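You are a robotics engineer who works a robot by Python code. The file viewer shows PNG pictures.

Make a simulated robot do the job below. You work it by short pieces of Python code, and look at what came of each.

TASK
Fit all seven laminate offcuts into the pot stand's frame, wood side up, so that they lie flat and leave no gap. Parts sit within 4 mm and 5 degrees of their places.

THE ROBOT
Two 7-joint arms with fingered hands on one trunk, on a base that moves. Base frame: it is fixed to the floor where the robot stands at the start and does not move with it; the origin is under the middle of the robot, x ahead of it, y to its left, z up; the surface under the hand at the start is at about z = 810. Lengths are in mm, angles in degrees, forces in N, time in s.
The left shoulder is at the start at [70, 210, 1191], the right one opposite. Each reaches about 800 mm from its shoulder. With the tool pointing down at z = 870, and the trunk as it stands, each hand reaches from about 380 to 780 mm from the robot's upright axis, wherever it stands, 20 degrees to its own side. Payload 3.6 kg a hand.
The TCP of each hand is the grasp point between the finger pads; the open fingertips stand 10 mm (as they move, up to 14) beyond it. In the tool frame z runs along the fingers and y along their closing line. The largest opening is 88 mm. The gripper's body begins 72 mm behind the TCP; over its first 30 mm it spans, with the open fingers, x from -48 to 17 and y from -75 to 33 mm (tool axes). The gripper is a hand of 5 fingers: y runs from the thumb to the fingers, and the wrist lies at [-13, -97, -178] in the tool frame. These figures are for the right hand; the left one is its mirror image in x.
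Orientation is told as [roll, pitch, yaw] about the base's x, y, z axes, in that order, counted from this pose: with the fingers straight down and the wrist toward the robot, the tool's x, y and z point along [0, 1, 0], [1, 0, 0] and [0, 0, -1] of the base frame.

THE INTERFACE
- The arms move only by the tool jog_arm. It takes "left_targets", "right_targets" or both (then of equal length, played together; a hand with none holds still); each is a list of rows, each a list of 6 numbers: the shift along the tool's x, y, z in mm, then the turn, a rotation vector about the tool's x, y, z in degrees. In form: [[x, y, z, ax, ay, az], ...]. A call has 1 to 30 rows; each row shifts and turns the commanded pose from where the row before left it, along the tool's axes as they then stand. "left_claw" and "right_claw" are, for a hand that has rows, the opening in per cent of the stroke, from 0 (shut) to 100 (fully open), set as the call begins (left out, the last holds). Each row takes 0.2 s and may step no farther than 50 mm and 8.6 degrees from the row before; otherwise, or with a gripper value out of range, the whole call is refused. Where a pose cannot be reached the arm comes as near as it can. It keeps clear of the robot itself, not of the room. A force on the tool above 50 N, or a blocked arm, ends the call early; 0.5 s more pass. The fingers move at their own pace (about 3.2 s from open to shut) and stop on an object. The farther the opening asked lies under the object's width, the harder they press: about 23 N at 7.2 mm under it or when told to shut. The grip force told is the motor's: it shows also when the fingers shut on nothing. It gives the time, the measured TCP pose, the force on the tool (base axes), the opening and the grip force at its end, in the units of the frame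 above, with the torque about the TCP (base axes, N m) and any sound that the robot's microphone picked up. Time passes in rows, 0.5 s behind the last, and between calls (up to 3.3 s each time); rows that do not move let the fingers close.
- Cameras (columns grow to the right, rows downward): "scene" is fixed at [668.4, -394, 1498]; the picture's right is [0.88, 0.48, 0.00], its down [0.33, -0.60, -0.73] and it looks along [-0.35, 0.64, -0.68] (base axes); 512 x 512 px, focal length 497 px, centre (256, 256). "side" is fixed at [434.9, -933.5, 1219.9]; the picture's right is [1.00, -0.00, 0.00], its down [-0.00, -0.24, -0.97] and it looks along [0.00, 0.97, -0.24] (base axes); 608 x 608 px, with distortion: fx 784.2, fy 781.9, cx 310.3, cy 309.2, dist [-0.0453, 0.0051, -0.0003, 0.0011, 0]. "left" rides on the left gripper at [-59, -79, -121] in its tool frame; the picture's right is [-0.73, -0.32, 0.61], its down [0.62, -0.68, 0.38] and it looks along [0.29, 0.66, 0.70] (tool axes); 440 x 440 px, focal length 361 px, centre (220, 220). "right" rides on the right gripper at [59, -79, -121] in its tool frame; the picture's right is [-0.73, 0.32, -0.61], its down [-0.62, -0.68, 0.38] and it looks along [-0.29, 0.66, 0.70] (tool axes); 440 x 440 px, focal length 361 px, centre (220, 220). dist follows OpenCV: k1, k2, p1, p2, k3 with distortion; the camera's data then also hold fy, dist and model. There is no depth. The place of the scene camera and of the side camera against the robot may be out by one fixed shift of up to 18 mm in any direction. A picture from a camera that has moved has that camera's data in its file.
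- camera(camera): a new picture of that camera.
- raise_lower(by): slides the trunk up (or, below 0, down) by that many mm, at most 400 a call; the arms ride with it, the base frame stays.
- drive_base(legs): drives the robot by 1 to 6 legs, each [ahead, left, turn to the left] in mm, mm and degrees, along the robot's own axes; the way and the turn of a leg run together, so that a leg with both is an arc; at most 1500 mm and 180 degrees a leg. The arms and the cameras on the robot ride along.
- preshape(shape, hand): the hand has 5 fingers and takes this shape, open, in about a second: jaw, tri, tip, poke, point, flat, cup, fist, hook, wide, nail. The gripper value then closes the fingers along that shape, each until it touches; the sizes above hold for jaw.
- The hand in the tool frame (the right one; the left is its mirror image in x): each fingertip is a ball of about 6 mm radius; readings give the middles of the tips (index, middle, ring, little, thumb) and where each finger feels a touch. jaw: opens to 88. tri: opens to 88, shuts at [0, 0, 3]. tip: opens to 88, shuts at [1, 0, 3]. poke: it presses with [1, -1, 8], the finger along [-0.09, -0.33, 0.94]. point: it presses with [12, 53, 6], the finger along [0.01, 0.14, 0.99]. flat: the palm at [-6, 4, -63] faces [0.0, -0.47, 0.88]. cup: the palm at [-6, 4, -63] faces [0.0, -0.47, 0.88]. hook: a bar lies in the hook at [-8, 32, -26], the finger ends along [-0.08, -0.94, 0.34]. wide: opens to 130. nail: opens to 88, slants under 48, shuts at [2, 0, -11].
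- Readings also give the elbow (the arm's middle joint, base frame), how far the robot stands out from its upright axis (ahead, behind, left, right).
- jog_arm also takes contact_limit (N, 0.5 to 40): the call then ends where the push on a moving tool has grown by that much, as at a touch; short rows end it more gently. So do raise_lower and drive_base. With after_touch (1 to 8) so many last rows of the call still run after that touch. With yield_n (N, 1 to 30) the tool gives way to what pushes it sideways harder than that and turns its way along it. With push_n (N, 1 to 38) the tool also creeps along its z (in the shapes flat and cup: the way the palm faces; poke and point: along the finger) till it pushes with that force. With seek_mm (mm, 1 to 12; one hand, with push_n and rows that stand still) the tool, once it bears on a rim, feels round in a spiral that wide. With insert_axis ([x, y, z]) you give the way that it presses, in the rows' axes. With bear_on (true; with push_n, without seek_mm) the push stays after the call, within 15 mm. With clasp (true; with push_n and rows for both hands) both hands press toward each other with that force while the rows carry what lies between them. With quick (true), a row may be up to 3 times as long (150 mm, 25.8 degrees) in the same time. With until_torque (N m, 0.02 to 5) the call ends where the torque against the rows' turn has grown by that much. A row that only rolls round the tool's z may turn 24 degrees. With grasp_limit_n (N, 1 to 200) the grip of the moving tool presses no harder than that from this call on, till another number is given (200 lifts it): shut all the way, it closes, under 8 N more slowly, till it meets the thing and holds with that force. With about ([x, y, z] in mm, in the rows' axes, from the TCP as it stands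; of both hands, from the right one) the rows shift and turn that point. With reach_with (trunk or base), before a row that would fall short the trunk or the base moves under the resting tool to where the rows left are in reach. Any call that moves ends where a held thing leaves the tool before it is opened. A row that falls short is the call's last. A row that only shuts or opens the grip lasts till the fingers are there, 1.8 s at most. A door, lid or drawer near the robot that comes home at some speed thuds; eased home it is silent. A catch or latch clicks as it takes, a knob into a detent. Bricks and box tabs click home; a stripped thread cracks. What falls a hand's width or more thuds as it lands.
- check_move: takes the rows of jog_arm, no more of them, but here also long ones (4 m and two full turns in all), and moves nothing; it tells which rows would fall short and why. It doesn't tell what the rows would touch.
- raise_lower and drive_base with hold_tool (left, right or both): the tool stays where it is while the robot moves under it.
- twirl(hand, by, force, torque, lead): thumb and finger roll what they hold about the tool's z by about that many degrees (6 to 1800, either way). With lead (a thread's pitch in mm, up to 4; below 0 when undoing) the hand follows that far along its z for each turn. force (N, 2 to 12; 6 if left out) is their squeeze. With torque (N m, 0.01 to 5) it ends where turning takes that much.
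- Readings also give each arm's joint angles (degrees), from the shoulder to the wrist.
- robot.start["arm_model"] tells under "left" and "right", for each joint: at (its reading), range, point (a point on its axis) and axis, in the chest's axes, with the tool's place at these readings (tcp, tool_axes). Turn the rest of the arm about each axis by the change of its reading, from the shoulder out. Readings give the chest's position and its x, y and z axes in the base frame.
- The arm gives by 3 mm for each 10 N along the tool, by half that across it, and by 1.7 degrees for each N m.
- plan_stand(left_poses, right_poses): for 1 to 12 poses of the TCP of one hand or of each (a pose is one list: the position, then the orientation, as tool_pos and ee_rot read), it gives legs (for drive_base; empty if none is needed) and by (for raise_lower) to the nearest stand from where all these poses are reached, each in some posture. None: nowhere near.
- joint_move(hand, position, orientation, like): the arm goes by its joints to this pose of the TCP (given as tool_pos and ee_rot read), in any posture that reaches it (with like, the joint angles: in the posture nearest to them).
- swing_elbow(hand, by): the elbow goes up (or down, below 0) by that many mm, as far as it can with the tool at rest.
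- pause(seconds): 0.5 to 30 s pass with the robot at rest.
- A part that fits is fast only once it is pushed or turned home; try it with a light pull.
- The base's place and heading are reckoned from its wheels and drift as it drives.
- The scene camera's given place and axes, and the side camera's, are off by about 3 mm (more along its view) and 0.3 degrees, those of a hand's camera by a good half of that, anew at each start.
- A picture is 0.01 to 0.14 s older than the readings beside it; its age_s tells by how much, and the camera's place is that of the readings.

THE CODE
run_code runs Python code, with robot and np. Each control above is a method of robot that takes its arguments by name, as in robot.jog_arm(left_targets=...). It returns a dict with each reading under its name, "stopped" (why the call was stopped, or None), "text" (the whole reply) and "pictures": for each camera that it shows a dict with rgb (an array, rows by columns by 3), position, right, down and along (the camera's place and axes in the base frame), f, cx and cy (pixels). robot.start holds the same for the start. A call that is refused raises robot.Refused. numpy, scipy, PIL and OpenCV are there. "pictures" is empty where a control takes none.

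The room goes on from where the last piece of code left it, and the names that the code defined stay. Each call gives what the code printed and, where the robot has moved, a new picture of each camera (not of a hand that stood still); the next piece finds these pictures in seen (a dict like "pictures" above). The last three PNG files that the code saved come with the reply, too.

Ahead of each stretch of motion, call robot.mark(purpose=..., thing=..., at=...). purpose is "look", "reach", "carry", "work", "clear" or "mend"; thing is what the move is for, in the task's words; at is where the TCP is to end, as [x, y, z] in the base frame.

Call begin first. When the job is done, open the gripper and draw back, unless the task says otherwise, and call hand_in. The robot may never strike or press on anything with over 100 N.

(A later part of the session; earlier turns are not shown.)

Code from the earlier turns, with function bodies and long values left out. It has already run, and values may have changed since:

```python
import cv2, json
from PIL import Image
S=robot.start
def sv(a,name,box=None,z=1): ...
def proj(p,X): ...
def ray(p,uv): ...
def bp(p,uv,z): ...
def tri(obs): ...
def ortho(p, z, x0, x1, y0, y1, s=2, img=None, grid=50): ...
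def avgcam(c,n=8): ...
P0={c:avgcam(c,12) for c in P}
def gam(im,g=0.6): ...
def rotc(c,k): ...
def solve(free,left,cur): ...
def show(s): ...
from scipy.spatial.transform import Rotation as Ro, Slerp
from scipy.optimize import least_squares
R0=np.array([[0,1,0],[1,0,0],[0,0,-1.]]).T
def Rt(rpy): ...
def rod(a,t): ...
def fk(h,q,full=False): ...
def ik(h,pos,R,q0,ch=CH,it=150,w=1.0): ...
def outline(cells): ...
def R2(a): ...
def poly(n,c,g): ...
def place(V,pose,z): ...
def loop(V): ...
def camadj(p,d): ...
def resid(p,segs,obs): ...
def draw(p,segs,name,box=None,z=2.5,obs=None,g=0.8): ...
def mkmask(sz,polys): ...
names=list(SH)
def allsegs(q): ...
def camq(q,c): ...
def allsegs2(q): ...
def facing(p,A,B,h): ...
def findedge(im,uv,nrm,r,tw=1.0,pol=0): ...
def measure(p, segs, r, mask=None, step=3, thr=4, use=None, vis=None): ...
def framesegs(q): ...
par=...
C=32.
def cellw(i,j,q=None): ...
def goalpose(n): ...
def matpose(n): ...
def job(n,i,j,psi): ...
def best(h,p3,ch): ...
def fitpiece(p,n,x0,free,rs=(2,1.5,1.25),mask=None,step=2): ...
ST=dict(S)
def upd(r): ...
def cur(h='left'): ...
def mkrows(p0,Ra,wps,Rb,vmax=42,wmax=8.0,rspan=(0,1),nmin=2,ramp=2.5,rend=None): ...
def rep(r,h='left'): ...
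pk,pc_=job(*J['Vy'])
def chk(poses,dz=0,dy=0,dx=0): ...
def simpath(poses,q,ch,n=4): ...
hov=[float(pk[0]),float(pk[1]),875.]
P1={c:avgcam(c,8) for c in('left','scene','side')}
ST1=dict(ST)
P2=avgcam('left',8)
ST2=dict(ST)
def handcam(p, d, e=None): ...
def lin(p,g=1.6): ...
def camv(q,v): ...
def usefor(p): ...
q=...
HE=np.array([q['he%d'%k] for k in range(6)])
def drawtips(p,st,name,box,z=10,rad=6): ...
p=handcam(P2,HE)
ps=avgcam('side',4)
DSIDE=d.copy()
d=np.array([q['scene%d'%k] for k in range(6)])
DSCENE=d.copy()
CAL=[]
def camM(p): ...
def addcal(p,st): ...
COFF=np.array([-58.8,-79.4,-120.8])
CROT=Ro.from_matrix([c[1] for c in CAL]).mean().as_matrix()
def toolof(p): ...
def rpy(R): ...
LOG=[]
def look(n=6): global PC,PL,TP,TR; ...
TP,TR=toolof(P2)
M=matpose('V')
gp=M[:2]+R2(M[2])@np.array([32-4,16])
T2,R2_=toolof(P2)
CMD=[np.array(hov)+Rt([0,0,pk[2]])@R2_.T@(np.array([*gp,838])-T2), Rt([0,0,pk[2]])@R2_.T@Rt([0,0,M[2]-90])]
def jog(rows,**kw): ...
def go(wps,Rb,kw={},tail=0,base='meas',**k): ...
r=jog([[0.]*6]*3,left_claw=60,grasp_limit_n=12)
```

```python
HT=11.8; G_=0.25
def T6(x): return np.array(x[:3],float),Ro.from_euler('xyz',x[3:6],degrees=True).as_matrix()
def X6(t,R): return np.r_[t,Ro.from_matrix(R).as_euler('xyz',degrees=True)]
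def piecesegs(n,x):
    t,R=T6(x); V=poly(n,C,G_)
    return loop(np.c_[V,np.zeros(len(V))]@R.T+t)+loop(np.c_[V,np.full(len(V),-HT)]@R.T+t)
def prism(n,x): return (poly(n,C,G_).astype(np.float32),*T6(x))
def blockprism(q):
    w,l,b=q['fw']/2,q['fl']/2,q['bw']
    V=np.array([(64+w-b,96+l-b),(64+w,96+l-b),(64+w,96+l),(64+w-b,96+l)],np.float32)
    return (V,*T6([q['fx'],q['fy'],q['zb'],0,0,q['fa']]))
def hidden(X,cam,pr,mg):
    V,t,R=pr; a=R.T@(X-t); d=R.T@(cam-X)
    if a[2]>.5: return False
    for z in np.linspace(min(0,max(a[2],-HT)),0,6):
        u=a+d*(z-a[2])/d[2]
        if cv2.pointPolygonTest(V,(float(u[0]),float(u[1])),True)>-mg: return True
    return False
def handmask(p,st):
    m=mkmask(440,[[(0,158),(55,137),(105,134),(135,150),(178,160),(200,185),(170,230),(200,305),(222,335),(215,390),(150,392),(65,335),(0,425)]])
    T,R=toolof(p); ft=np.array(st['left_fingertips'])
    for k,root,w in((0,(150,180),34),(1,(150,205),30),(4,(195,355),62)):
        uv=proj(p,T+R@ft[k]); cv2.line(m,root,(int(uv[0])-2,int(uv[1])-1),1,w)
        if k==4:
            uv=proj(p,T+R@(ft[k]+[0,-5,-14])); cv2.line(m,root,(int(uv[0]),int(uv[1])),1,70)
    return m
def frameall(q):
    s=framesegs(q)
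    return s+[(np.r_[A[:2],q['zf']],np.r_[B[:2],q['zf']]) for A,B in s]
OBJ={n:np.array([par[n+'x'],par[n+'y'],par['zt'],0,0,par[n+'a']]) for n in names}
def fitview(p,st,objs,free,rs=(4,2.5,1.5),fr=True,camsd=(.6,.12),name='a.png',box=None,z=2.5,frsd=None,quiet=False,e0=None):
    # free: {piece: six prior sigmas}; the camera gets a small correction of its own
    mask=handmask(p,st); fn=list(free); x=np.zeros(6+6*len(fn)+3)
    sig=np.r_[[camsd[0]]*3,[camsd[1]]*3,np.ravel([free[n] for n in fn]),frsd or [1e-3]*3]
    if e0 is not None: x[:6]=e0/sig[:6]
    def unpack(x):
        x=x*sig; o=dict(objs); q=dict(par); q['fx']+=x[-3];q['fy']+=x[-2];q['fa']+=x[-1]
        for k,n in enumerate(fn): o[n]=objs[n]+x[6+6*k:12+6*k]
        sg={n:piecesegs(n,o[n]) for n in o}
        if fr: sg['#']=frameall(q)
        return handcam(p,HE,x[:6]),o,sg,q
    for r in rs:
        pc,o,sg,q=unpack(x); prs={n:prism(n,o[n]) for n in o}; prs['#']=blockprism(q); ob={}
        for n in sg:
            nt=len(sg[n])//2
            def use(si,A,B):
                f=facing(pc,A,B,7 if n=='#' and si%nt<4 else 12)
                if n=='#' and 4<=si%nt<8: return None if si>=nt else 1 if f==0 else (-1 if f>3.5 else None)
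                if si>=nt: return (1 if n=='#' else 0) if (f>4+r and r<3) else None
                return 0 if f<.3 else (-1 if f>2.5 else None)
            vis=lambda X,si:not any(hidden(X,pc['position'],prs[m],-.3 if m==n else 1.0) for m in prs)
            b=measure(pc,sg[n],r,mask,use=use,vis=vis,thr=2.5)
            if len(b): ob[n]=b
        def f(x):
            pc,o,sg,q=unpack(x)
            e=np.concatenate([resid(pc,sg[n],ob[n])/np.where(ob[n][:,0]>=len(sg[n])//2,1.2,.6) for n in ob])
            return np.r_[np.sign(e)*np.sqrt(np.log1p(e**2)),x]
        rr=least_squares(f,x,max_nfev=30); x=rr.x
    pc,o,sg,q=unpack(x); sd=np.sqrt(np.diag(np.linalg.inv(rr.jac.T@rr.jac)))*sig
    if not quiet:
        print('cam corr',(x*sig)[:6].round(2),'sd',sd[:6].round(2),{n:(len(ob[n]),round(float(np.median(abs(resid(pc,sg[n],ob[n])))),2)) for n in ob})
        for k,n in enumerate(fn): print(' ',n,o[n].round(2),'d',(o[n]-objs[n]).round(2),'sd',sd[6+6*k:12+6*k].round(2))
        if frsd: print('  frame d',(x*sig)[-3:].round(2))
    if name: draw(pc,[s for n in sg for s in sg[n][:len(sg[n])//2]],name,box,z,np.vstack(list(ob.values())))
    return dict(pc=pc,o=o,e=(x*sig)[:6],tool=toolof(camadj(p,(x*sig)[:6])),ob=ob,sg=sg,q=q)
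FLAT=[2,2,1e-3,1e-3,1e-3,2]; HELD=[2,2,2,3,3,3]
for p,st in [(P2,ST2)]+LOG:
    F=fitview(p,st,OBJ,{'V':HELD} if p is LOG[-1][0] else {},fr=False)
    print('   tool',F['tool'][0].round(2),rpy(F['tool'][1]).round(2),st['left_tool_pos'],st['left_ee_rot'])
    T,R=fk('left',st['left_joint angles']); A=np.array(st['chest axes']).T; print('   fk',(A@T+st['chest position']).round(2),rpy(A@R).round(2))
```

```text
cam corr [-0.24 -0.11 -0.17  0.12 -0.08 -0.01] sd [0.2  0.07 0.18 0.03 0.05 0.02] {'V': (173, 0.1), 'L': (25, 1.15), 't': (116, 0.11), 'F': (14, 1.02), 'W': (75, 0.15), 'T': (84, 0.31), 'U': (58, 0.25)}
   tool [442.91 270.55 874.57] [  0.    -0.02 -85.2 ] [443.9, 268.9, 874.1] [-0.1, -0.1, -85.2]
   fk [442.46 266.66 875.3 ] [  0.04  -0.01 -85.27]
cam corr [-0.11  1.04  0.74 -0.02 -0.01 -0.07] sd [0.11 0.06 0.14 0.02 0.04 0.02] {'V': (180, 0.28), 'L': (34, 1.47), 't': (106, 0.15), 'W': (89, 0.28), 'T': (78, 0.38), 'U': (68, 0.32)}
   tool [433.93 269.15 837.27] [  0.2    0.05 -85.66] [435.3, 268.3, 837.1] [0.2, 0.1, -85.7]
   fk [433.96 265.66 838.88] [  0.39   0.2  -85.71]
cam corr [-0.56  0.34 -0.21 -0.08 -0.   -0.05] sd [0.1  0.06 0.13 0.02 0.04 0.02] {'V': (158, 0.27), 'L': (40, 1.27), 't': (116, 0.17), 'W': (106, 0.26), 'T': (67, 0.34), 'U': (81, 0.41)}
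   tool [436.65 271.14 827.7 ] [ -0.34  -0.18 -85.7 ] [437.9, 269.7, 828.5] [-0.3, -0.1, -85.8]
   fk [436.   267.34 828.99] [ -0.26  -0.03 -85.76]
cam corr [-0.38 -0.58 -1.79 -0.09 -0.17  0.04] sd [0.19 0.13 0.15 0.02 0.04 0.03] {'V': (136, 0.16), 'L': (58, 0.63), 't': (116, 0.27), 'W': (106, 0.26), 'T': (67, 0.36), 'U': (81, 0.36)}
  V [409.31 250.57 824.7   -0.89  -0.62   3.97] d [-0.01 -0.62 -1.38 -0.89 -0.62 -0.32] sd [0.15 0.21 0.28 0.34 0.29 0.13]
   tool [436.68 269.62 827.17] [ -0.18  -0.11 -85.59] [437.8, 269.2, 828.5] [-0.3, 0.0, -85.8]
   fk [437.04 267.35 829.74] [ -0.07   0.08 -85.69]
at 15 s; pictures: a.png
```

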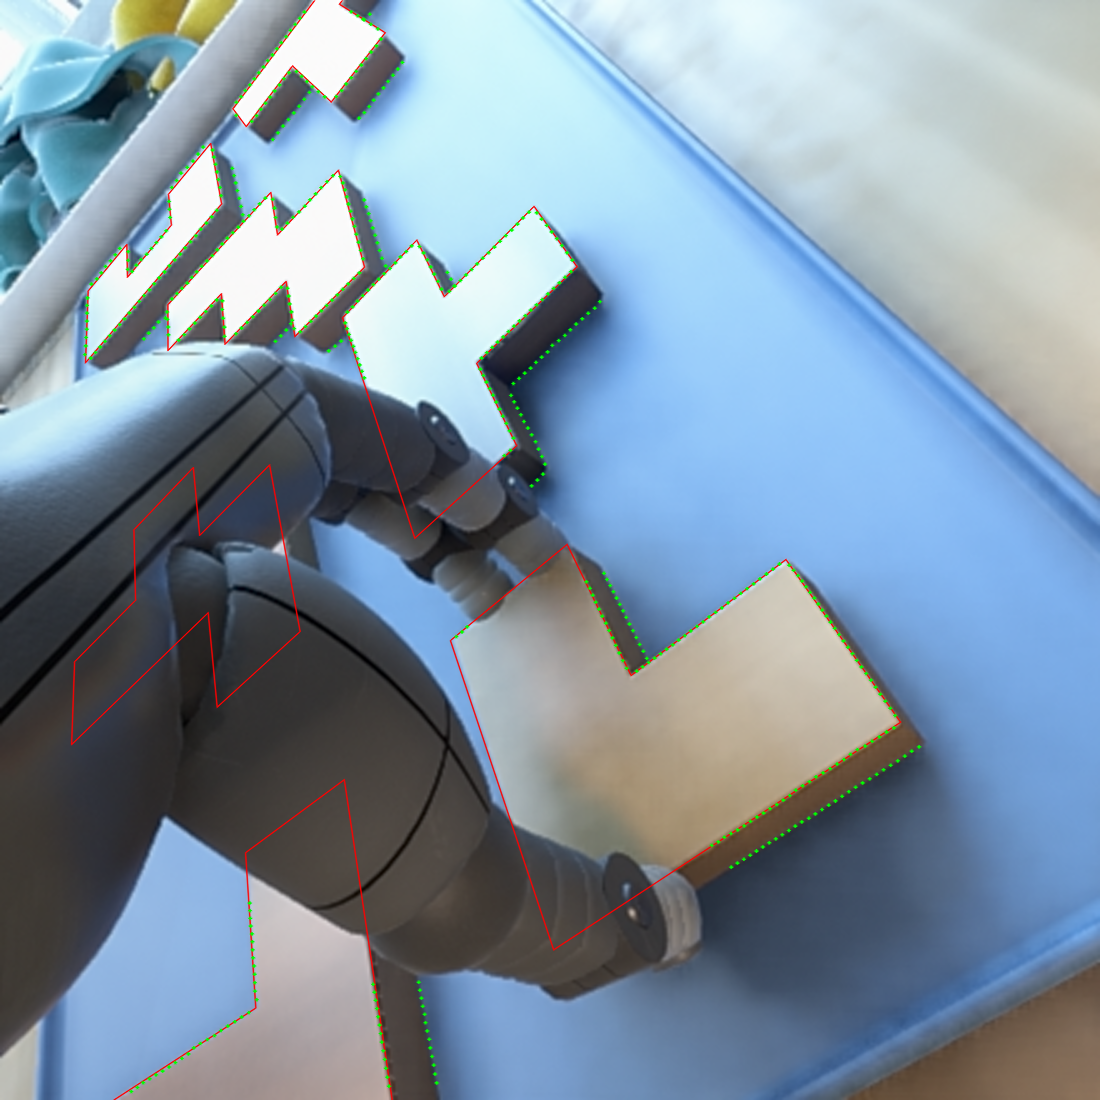

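```python
EM=dict(gf=.3,gn=.3,gb=.3,ht=11.8,du=0.,dv=0.)
def piecesegs(n,x,cam=None,em=None):
    em=em or EM; t,R=T6(x); V=poly(n,C,G_); W=np.roll(V,-1,0); d=W-V; d/=np.linalg.norm(d,axis=1)[:,None]; N=np.c_[d[:,1],-d[:,0]]
    near=np.zeros(len(V),bool) if cam is None else (((R.T@(cam-t))[:2]-V)*N).sum(1)>0
    o=np.where(near,em['gn'],em['gf'])[:,None]-G_; ob=em['gb']-G_
    f=lambda A,z:np.c_[A,np.full(len(A),z)]@R.T+t
    return list(zip(f(V-N*o,0),f(W-N*o,0)))+list(zip(f(V-N*ob,-em['ht']),f(W-N*ob,-em['ht'])))
views=[(P2,ST2)]+LOG[:3]; use_n=['V','t','W','T','U','L']
OBS=[]
for p,st in views:
    F=fitview(p,st,OBJ,{n:FLAT for n in use_n},fr=False,quiet=True,name=None,rs=(4,2.5,2)); OBS.append(F['ob'])
ek=list(EM)
def unp(x):
    em={k:EM[k]+x[i]*.5 for i,k in enumerate(ek)}; x=x[len(ek):]
    cams=[]
    for k,(p,st) in enumerate(views):
        pc=handcam(p,HE,x[6*k:6*k+6]*[.7,.7,.7,.15,.15,.15]); pc['cx']=p['cx']+em['du']; pc['cy']=p['cy']+em['dv']; cams.append(pc)
    x=x[6*len(views):]; o={}
    for k,n in enumerate(use_n+['V2']): o[n]=OBJ[n[0]]+np.array([x[3*k],x[3*k+1],0,0,0,x[3*k+2]])
    return em,cams,o
def rsd(x):
    em,cams,o=unp(x); out={}
    for k,pc in enumerate(cams):
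        for n in use_n:
            if n in OBS[k]: out[k,n]=resid(pc,piecesegs(n,o['V2' if (n=='V' and k==3) else n],pc['position'],em),OBS[k][n])
    return out
def fb(x):
    e=np.concatenate([v/(.4 if n in 'VtL' else 1.) for (k,n),v in rsd(x).items()]); return np.r_[np.sign(e)*np.sqrt(np.log1p(e**2)),x]
rr=least_squares(fb,np.zeros(len(ek)+24+21),max_nfev=30); em,cams,o=unp(rr.x)
print({k:round(float(v),2) for k,v in em.items()}); print((rr.x[len(ek):len(ek)+24].reshape(4,6)*[.7,.7,.7,.15,.15,.15]).round(2)); print({n:(o[n]-OBJ[n[0]])[[0,1,5]].round(2) for n in o})
for (k,n),v in rsd(rr.x).items():
    if n in'VtL': print(k,n,{int(s):round(float(np.median(v[OBS[k][n][:,0]==s])),2) for s in np.unique(OBS[k][n][:,0])})
sv(PL['rgb'],'a.png',(290,210,380,340),9)
```

```text
{'gf': 0.31, 'gn': 0.42, 'gb': 0.62, 'ht': 11.77, 'du': -0.56, 'dv': -0.04}
[[ 0.4  -0.88 -0.97  0.04 -0.09  0.02]
 [ 0.02  0.13  0.65  0.04 -0.16 -0.05]
 [-0.48 -0.54 -0.09  0.02 -0.17 -0.02]
 [ 0.05 -0.31 -0.99  0.   -0.19  0.01]]
{'V': array([ 0.14, -0.48,  0.06]), 't': array([-0.08,  0.1 , -0.13]), 'W': array([-0.21,  0.51, -0.08]), 'T': array([0.13, 0.97, 0.19]), 'U': array([-0.57,  1.21,  0.01]), 'L': array([ 0.89,  0.38, -0.27]), 'V2': array([-0.27,  0.58, -0.57])}
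0 V {0: -0.05, 1: 0.04, 2: -0.02, 3: 0.03, 4: 0.11, 10: -0.18}
0 t {0: 0.01, 1: 0.05, 2: -0.04, 3: 0.02, 4: 0.03, 5: -0.01, 6: 0.05, 12: -0.15, 14: -0.37}
0 L {1: 0.53, 2: -0.0}
1 V {0: -0.0, 1: 0.07, 2: -0.07, 3: 0.25, 4: 0.09, 5: -0.06, 7: 0.23, 10: -0.08}
1 t {0: 0.04, 1: -0.16, 2: -0.09, 3: -0.06, 5: -0.08, 6: 0.09, 7: 0.03, 13: 0.05, 14: -0.15}
1 L {1: 0.24, 2: 0.05, 5: 0.05, 11: 0.14}
2 V {0: -0.02, 1: -0.03, 2: -0.09, 4: -0.08, 5: -0.06, 7: 0.23, 10: -0.0}
2 t {0: -0.01, 1: -0.15, 2: -0.08, 3: 0.07, 4: 0.06, 5: -0.07, 6: 0.08, 7: 0.13, 12: 0.07, 13: 0.02, 14: -0.2}
2 L {1: 0.26, 2: 0.2, 5: 0.05, 11: 0.12}
3 V {0: -0.08, 1: -0.07, 2: -0.35, 4: -0.21, 5: -0.04, 7: 0.16, 10: 0.03}
3 t {0: 0.1, 1: -0.19, 2: -0.1, 3: 0.07, 4: 0.19, 5: -0.09, 6: 0.14, 7: 0.17, 12: 0.09, 13: 0.08, 14: -0.19}
3 L {1: 0.23, 2: 0.42, 5: 0.07, 11: 0.09}
at 15 s; pictures: a.png
```

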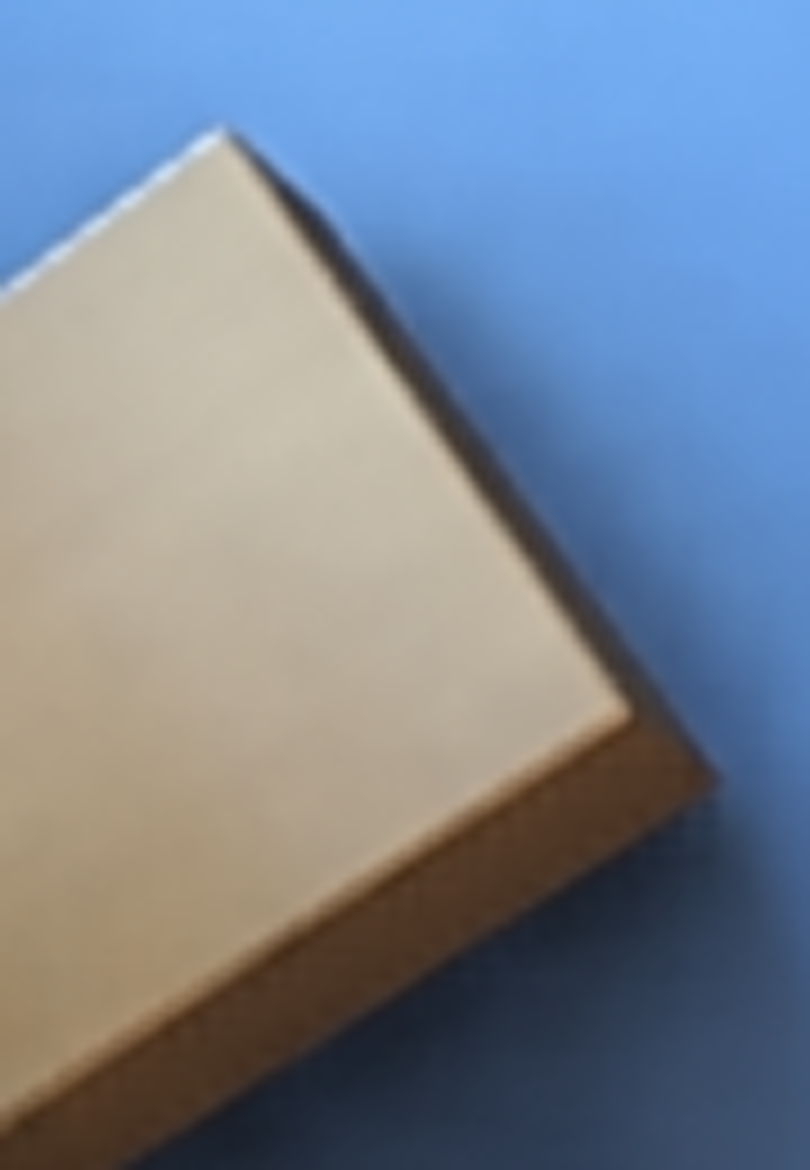

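```python
EM.update(em,du=0.,dv=0.)
for n in use_n: OBJ[n]=OBJ[n]+(o[n]-OBJ[n])*.5
def fitview(p,st,objs,free,rs=(4,2.5,1.5),fr=True,camsd=(.7,.12),name='a.png',box=None,z=2.5,frsd=None,quiet=False,e0=None):
    mask=handmask(p,st); fn=list(free); x=np.zeros(6+6*len(fn)+3)
    sig=np.r_[[camsd[0]]*3,[camsd[1]]*3,np.ravel([free[n] for n in fn]),frsd or [1e-3]*3]
    if e0 is not None: x[:6]=e0/sig[:6]
    act=list(objs)
    def unpack(x):
        x=x*sig; o=dict(objs); q=dict(par); q['fx']+=x[-3];q['fy']+=x[-2];q['fa']+=x[-1]
        for k,n in enumerate(fn): o[n]=objs[n]+x[6+6*k:12+6*k]
        sg={n:piecesegs(n,o[n],p['position']) for n in act}
        if fr: sg['#']=frameall(q)
        return handcam(p,HE,x[:6]),o,sg,q
    for r in rs:
        act=list(objs)
        pc,o,sg,q=unpack(x); prs={n:prism(n,o[n]) for n in o}; prs['#']=blockprism(q); ob={}
        for n in sg:
            nt=len(sg[n])//2
            def use(si,A,B):
                f=facing(pc,A,B,7 if n=='#' and si%nt<4 else 12)
                if n=='#' and 4<=si%nt<8: return None if si>=nt else 1 if f==0 else (-1 if f>3.5 else None)
                if si>=nt: return (1 if n=='#' else 0) if (f>4+r and r<3) else None
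                return 0 if f<.3 else (-1 if f>2.5 else None)
            vis=lambda X,si:not any(hidden(X,pc['position'],prs[m],-.6 if m==n else 1.0) for m in prs)
            b=measure(pc,sg[n],r,mask,use=use,vis=vis,thr=2.5)
            if len(b): ob[n]=b
        act=[n for n in objs if n in ob]
        def f(x):
            pc,o,sg,q=unpack(x); out=[x]
            for n in ob:
                si=ob[n][:,0].astype(int); e=resid(pc,sg[n],ob[n])/np.where(si>=len(sg[n])//2,1.0,.5)
                out.append(np.sign(e)*np.sqrt(np.log1p(e**2))*np.minimum(1,np.sqrt(6/np.bincount(si)[si])))
            return np.concatenate(out)
        rr=least_squares(f,x,max_nfev=30); x=rr.x
    act=list(objs)
    pc,o,sg,q=unpack(x); sd=np.sqrt(np.diag(np.linalg.inv(rr.jac.T@rr.jac)))*sig
    tool=toolof(camadj(p,(x*sig)[:6]))
    if not quiet:
        print('cam corr',(x*sig)[:6].round(2),'sd',sd[:6].round(2),{n:(len(ob[n]),round(float(np.median(abs(resid(pc,sg[n],ob[n])))),2)) for n in ob})
        print('  tool',tool[0].round(2),rpy(tool[1]).round(2),' - cmd',(tool[0]-CMD[0]).round(2),(rpy(tool[1])-rpy(CMD[1])).round(2))
        for k,n in enumerate(fn): print(' ',n,o[n].round(2),'d',(o[n]-objs[n]).round(2),'sd',sd[6+6*k:12+6*k].round(2))
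        if frsd: print('  frame d',(x*sig)[-3:].round(2))
    if name: draw(pc,[s for n in sg for s in sg[n][:len(sg[n])//2]],name,box,z,np.vstack(list(ob.values())))
    return dict(pc=pc,o=o,e=(x*sig)[:6],tool=tool,ob=ob,sg=sg,q=q)
def inhand(F,n):
    T,R=F['tool']; t,Rp=T6(F['o'][n]); return R.T@(t-T),R.T@Rp
def heldpose(GR,T,R): return X6(T+R@GR[0],R@GR[1])
def toolfor(GR,x):
    t,Rp=T6(x); R=Rp@GR[1].T; return t-R@GR[0],R
def goal6(n,dx=0,dy=0,up=0,da=0):
    G=goalpose(n); return np.r_[G[:2]+R2(par['fa'])@[dx,dy],par['zb']+up,0,0,G[2]+da]
SOFT=[.4,.4,1e-3,1e-3,1e-3,.3]
F=fitview(PL,ST,OBJ,{n:(FLAT if n=='V' else SOFT) for n in use_n},fr=False,name=None)
GR=inhand(F,'V'); print(GR[0].round(2)); PG=PL
T,R=toolfor(GR,goal6('V',0,0,12))
robot.mark(purpose='carry',thing='small corner laminate offcut',at=[float(v) for v in T-[0,0,9]])
r=go([TP+[0,0,40],T+[0,0,28]],R,rspan=(.1,.88),vmax=30,wmax=8.35,base='cmd',ramp=2)
OBJ['V']=heldpose(GR,TP,TR)
F=fitview(PL,ST,OBJ,{'V':[1,1,.7,1,1,1]},frsd=[1,1,.3])
```

```text
cam corr [-0.06 -0.43 -0.85  0.03 -0.06  0.02] sd [0.37 0.33 0.26 0.04 0.06 0.06] {'V': (135, 0.14), 'L': (58, 0.23), 't': (116, 0.13), 'W': (106, 0.28), 'T': (67, 0.29), 'U': (81, 0.48)}
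  tool [436.74 270.01 827.82] [ -0.28   0.03 -85.62]  - cmd [-1.22  0.7  -0.67] [-0.18 -0.03  0.27]
  V [408.86 251.58 826.09  -0.    -0.     3.71] d [-0.53  0.62  0.   -0.   -0.   -0.6 ] sd [0.27 0.28 0.   0.   0.   0.18]
  t [418.65 124.68 826.09   0.    -0.     4.22] d [-0.05 -0.34  0.    0.   -0.   -0.01] sd [0.21 0.25 0.   0.   0.   0.13]
  W [472.12  20.86 826.09  -0.     0.     0.62] d [-0.06  0.12 -0.   -0.    0.    0.05] sd [0.24 0.25 0.   0.   0.   0.19]
  T [423.55 -99.74 826.09  -0.     0.    13.01] d [ 0.23  0.25 -0.   -0.    0.    0.04] sd [0.29 0.34 0.   0.   0.   0.22]
  U [535.09 -71.98 826.09  -0.    -0.     4.2 ] d [-0.27 -0.03 -0.   -0.   -0.    0.03] sd [0.29 0.35 0.   0.   0.   0.27]
  L [507.39 268.11 826.09   0.     0.     0.87] d [ 0.21  0.12 -0.    0.    0.   -0.08] sd [0.3  0.28 0.   0.   0.   0.23]
[-29.2   16.25   1.87]
24 rows; aim [487.76 415.15 870.87] [-0.28  0.03 88.65]
t 15.9 stopped: stopped in row 4 (left hand): the held thing left the tool; the commanded pose is now the measured one
{'tool_pos': [440.5, 275.5, 856.7], 'ee_rot': [-0.2, 0.1, -70.4], 'ft_force': [-0.5, -0.3, -0.5], 'moment': [0.02, 0.0, 0.01], 'opening': 52.2, 'gripper_force': 0.0, 'shape': 'tri', 'fingertips': [[-6.3, 32.2, 4.6], [6.6, 32.1, 2.9], [20.3, -5.9, -47.2], [30.8, -5.8, -53.2], [0.6, -32.6, 2.1]], 'joint angles': [22.6, 56.8, -47.1, 88.1, 93.8, -50.1, -65.2], 'elbow': [158.6, 453.8, 1142.2]} chest [2.2, -1.8, 1306.1] {"left joints allow a turn about the tool's z of": [140.0, -110.0], 'stopped in row 4 (left hand)': 'the held thing left the tool; the commanded pose is now the measured one'}
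tool by cam [439.54 276.36 853.67] [ -0.31   0.08 -70.41] | read [440.5, 275.5, 856.7] [-0.2, 0.1, -70.4] | cam spread [0. 0. 0.]
cam-cmd [ -48.22 -138.79  -17.2 ] [  -0.03    0.06 -159.06]
cam corr [-1.22 -0.6   1.8   0.02 -0.17 -0.05] sd [0.21 0.18 0.19 0.03 0.05 0.04] {'V': (21, 0.57), 'L': (71, 0.31), 't': (169, 0.14), 'F': (1, 0.04), 'W': (123, 0.22), 'T': (5, 0.15), 'U': (96, 0.31)}
  tool [438.64 275.72 855.7 ] [ -0.14   0.04 -70.46]  - cmd [ -49.12 -139.43  -15.16] [   0.14    0.01 -159.11]
  V [417.42 249.35 852.29   0.27  -0.06  17.63] d [-0.06 -1.91  0.36  0.21 -0.09 -1.29] sd [0.38 0.38 0.59 0.84 0.6  0.28]
  frame d [0. 0. 0.]
at 16 s; pictures: scene, left, side, a.png
```

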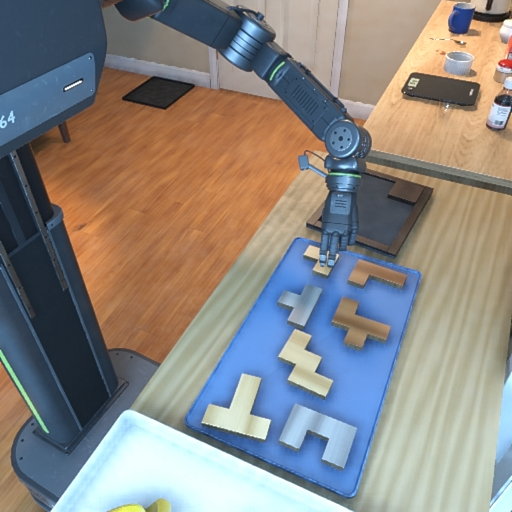

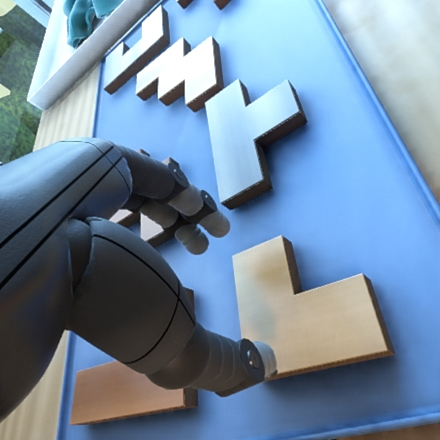

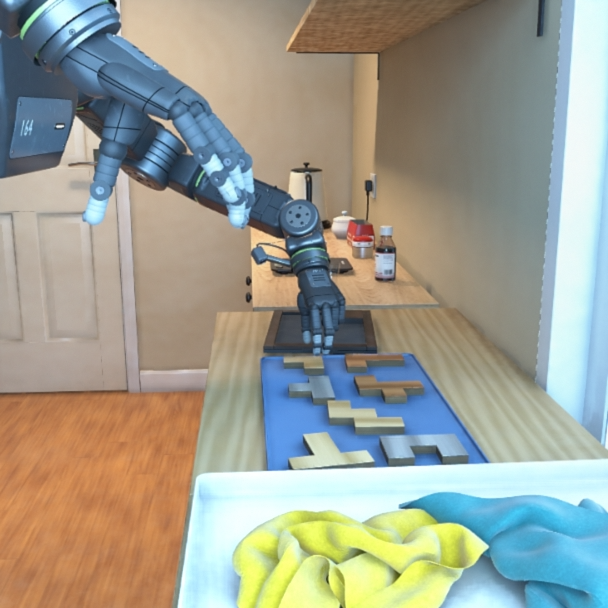

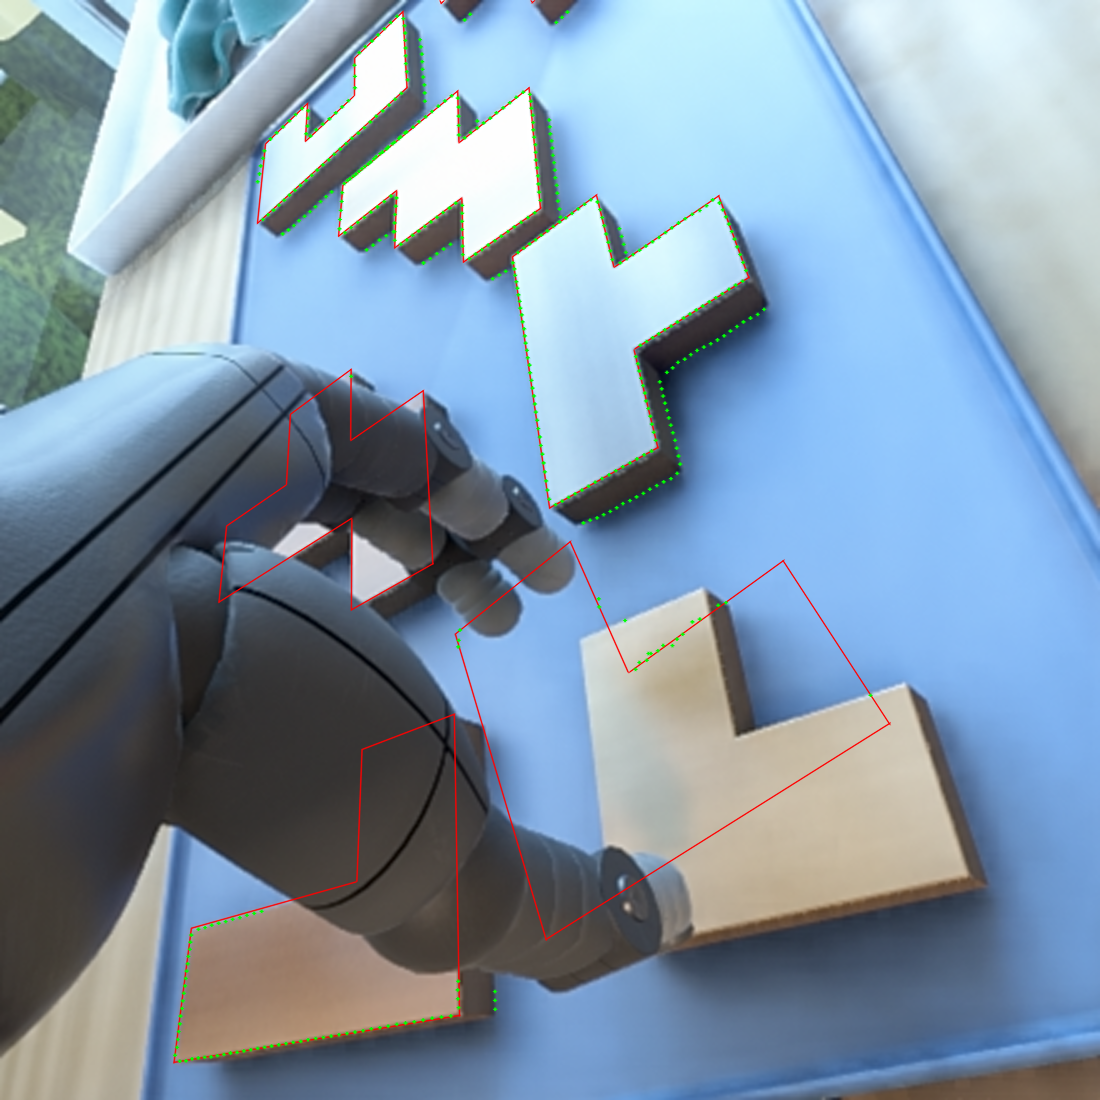

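```python
OBJ['V']=np.array([408.86,251.58,par['zt'],0,0,3.71])
F=fitview(PL,ST,OBJ,{'V':[5,5,1e-3,1e-3,1e-3,5]},rs=(10,5,2.5,1.5),fr=False,camsd=(1.,.12))
OBJ['V']=F['o']['V']; CMD[:]=[F['tool'][0].copy(),F['tool'][1].copy()]
def camtool(p):
    T,R=toolof(p); pc=handcam(p,HE); q=dict(pc); q['position']=R.T@(pc['position']-T)
    for k in('right','down','along'): q[k]=R.T@pc[k]
    return q
rows_=[]
for li,(p,st) in enumerate([(P0['left'],S),(P1['left'],ST1)]+LOG):
    if st['left_gripper_force']>2: continue
    ct=camtool(p); im=np.asarray(p['rgb'],float)
    for k in(0,1):
        X=np.array(st['left_fingertips'][k]); uv0=proj(ct,X); dep=(X-ct['position'])@ct['along']; c=np.r_[uv0-1,10.5]
        for rr_ in(3,1.5):
            pts=[]
            for a in np.radians(np.arange(-50,115,6)):
                nn=np.array([np.cos(a),np.sin(a)]); e=findedge(im,c[:2]+nn*c[2],nn,rr_,tw=.3)
                if e: pts.append(c[:2]+nn*(c[2]+e[0]))
            c=least_squares(lambda c:np.linalg.norm(np.array(pts)-c[:2],axis=1)-c[2],c,loss='cauchy',f_scale=.3).x
        d=ray(ct,c[:2]); Y=ct['position']+d*(X[1]-ct['position'][1])/d[1]
        print(li,k,X,'seen at',Y.round(1),'diff',(Y-X).round(1),'radius',round(c[2]*dep/361.3,1)); rows_.append(Y-X)
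print(np.median(rows_,0),np.mean([c[0] for c in CAL],0),camtool(PL)['position'])
```

```text
cam corr [-1.32 -0.66  1.93  0.04 -0.18 -0.04] sd [0.21 0.18 0.18 0.03 0.05 0.04] {'V': (112, 0.12), 'L': (71, 0.22), 't': (169, 0.15), 'F': (1, 0.02), 'W': (123, 0.21), 'T': (5, 0.11), 'U': (95, 0.3)}
  tool [438.57 275.73 855.81] [ -0.13   0.06 -70.44]  - cmd [ -49.19 -139.42  -15.06] [   0.15    0.03 -159.1 ]
  V [406.95 252.7  826.09  -0.     0.     1.94] d [-1.91  1.12 -0.   -0.    0.   -1.77] sd [0.13 0.15 0.   0.   0.   0.19]
0 0 [-4.6 48.7  2.4] seen at [-5.3 48.7  0.4] diff [-0.7 -0.  -2. ] radius 5.7
0 1 [ 9.  50.2  2.9] seen at [ 9.7 50.2  2.8] diff [ 0.7 -0.  -0.1] radius 5.4
1 0 [-6.4 49.2  1.7] seen at [-7.  49.2  0.8] diff [-0.6  0.  -0.9] radius 5.7
1 1 [ 7.3 50.7  3.4] seen at [ 8.  50.7  3.1] diff [ 0.7  0.  -0.3] radius 5.5
2 0 [-7.3 42.6  3. ] seen at [-7.1 42.6  0.2] diff [ 0.2 -0.  -2.8] radius 6.1
2 1 [ 6.9 44.2  3.1] seen at [ 7.  44.2  1. ] diff [ 0.1  0.  -2.1] radius 6.5
3 0 [-7.3 42.6  3. ] seen at [-6.9 42.6  1.9] diff [ 0.4 -0.  -1.1] radius 5.3
3 1 [ 6.9 44.2  3.1] seen at [ 7.8 44.2  2.5] diff [ 0.9  0.  -0.6] radius 5.5
5 0 [-6.3 32.2  4.6] seen at [-6.8 32.2  2.4] diff [-0.5  0.  -2.2] radius 5.6
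5 1 [ 6.6 32.1  2.9] seen at [ 7.1 32.1  1.5] diff [ 0.5 -0.  -1.4] radius 5.7
[ 0.30013733 -0.         -1.24376859] [ -59.19763263  -80.39782559 -120.14287927] [ -59.5705128   -80.12031853 -119.32520763]
at 16 s; pictures: a.png
```

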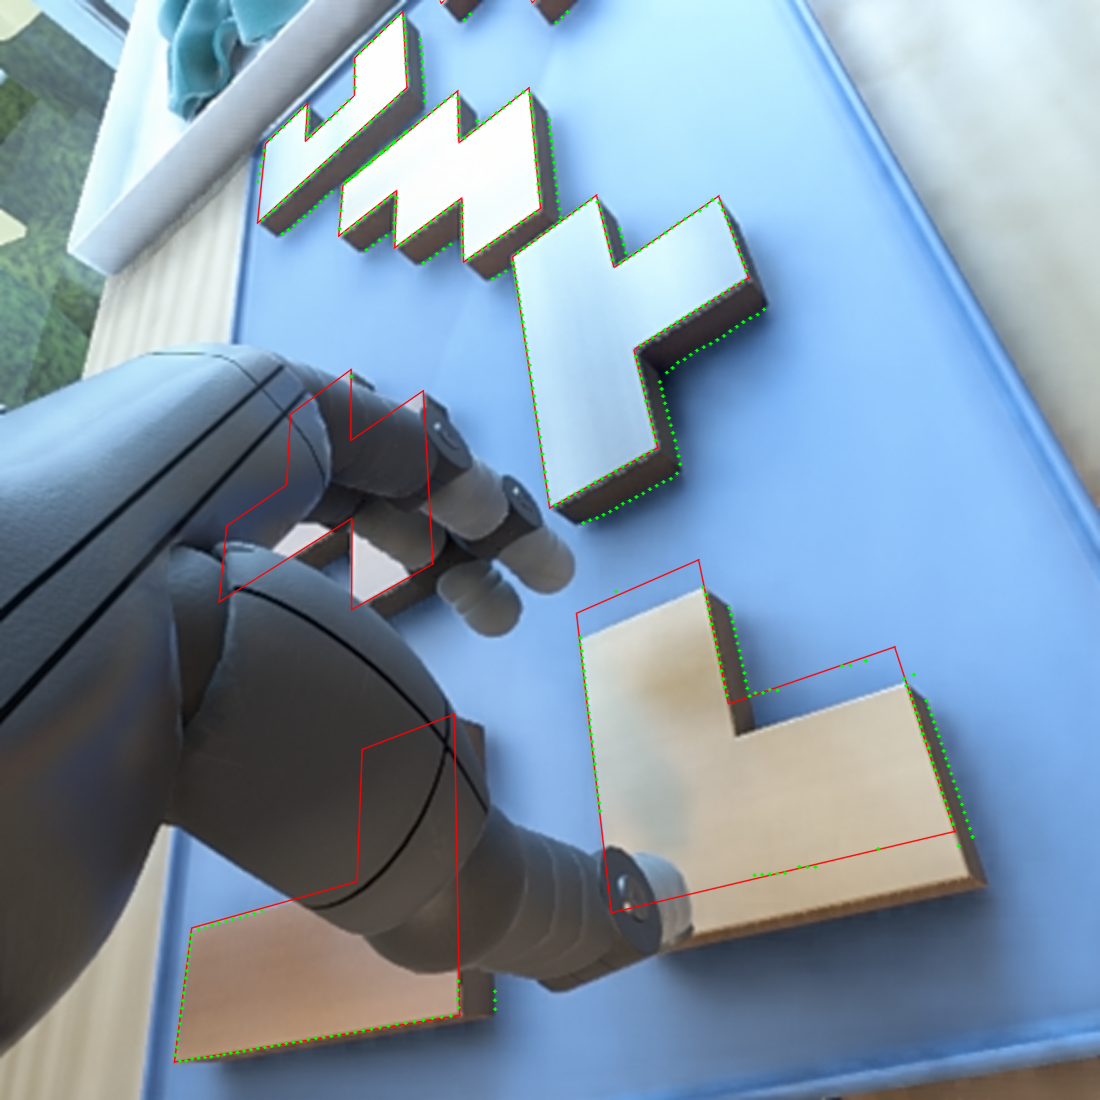

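```python
HE[:3]+=1.3*np.array([.608,.383,.696])
for k in('zt','zr','zb','zf'): par[k]-=1.3
DSIDE[2]-=1.3; DSCENE[2]-=1.3
for n in OBJ: OBJ[n][2]=par['zt']
OBJ['V'][1]+=8
F=fitview(PL,ST,OBJ,{'V':[3,3,1e-3,1e-3,1e-3,3]},rs=(7,3,1.5),fr=False,camsd=(1.,.12))
OBJ['V']=F['o']['V']; CMD[:]=[F['tool'][0].copy(),F['tool'][1].copy()]
print('tray rim',bp(F['pc'],(400,420),815),bp(F['pc'],(335,434),815))
assert len(F['ob']['V'])>130
M=OBJ['V'][[0,1,5]]; gp=M[:2]+R2(M[2])@np.array([32-4,16])
robot.mark(purpose='mend',thing='small corner laminate offcut',at=[float(gp[0]),float(gp[1]),par['zt']-1])
r=go([(*gp,842),(*gp,par['zt']-1.0)],Rt([0,0,M[2]-90]),dict(left_claw=81),vmax=9,base='cmd',rspan=(0,.55),rend=4)
F=fitview(PL,ST,OBJ,{'V':FLAT},fr=False,camsd=(1.,.12),name='b.png')
```

```text
cam corr [-1.33 -0.67  1.9   0.04 -0.19 -0.03] sd [0.21 0.18 0.17 0.03 0.05 0.04] {'V': (180, 0.07), 'L': (71, 0.23), 't': (169, 0.14), 'F': (1, 0.01), 'W': (123, 0.21), 'T': (5, 0.11), 'U': (94, 0.29)}
  tool [438.57 275.72 855.79] [ -0.12   0.06 -70.44]  - cmd [ 0.01 -0.01 -0.02] [ 0.01 -0.    0.  ]
  V [406.72 259.24 824.79  -0.     0.     1.96] d [-0.23 -1.46 -0.   -0.    0.    0.02] sd [0.11 0.12 0.   0.   0.   0.14]
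tray rim [394.40517333 328.48727396 815.        ] [419.93587405 331.42582355 815.        ]
7 rows; aim [434.16 276.19 823.79] [  0.     0.   -88.04]
t 17.8 stopped: None
{'tool_pos': [434.2, 273.6, 824.9], 'ee_rot': [0.0, 0.0, -88.2], 'ft_force': [0.7, 0.3, 0.0], 'moment': [-0.02, 0.0, -0.02], 'opening': 71.2, 'gripper_force': 0.0, 'shape': 'tri', 'fingertips': [[-7.0, 41.7, 4.3], [7.5, 40.8, 3.1], [20.3, -5.9, -47.2], [31.3, -6.0, -51.6], [0.2, -43.4, 1.9]], 'joint angles': [26.1, 49.7, -48.6, 75.8, 97.2, -61.7, -88.0], 'elbow': [181.6, 428.4, 1121.2]} chest [2.2, -1.9, 1306.1] {"left joints allow a turn about the tool's z of": [120.0, -160.0]}
tool by cam [434.77 274.43 824.48] [ -0.12  -0.14 -88.25] | read [434.2, 273.6, 824.9] [0.0, 0.0, -88.2] | cam spread [0. 0. 0.]
cam-cmd [ 0.61 -1.75  0.69] [-0.12 -0.14 -0.2 ]
cam corr [-1.22 -0.13 -1.22 -0.04 -0.08  0.05] sd [0.2  0.18 0.17 0.03 0.05 0.03] {'V': (148, 0.12), 'L': (60, 0.26), 't': (104, 0.15), 'W': (83, 0.27), 'T': (71, 0.32), 'U': (69, 0.47)}
  tool [433.78 274.28 823.39] [ -0.04  -0.18 -88.2 ]  - cmd [-0.38 -1.91 -0.4 ] [-0.04 -0.18 -0.16]
  V [406.79 258.96 824.79  -0.     0.     1.95] d [ 0.06 -0.28  0.   -0.   -0.   -0.01] sd [0.12 0.14 0.   0.   0.   0.15]
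at 18 s; pictures: scene, left, side, a.png, b.png
```

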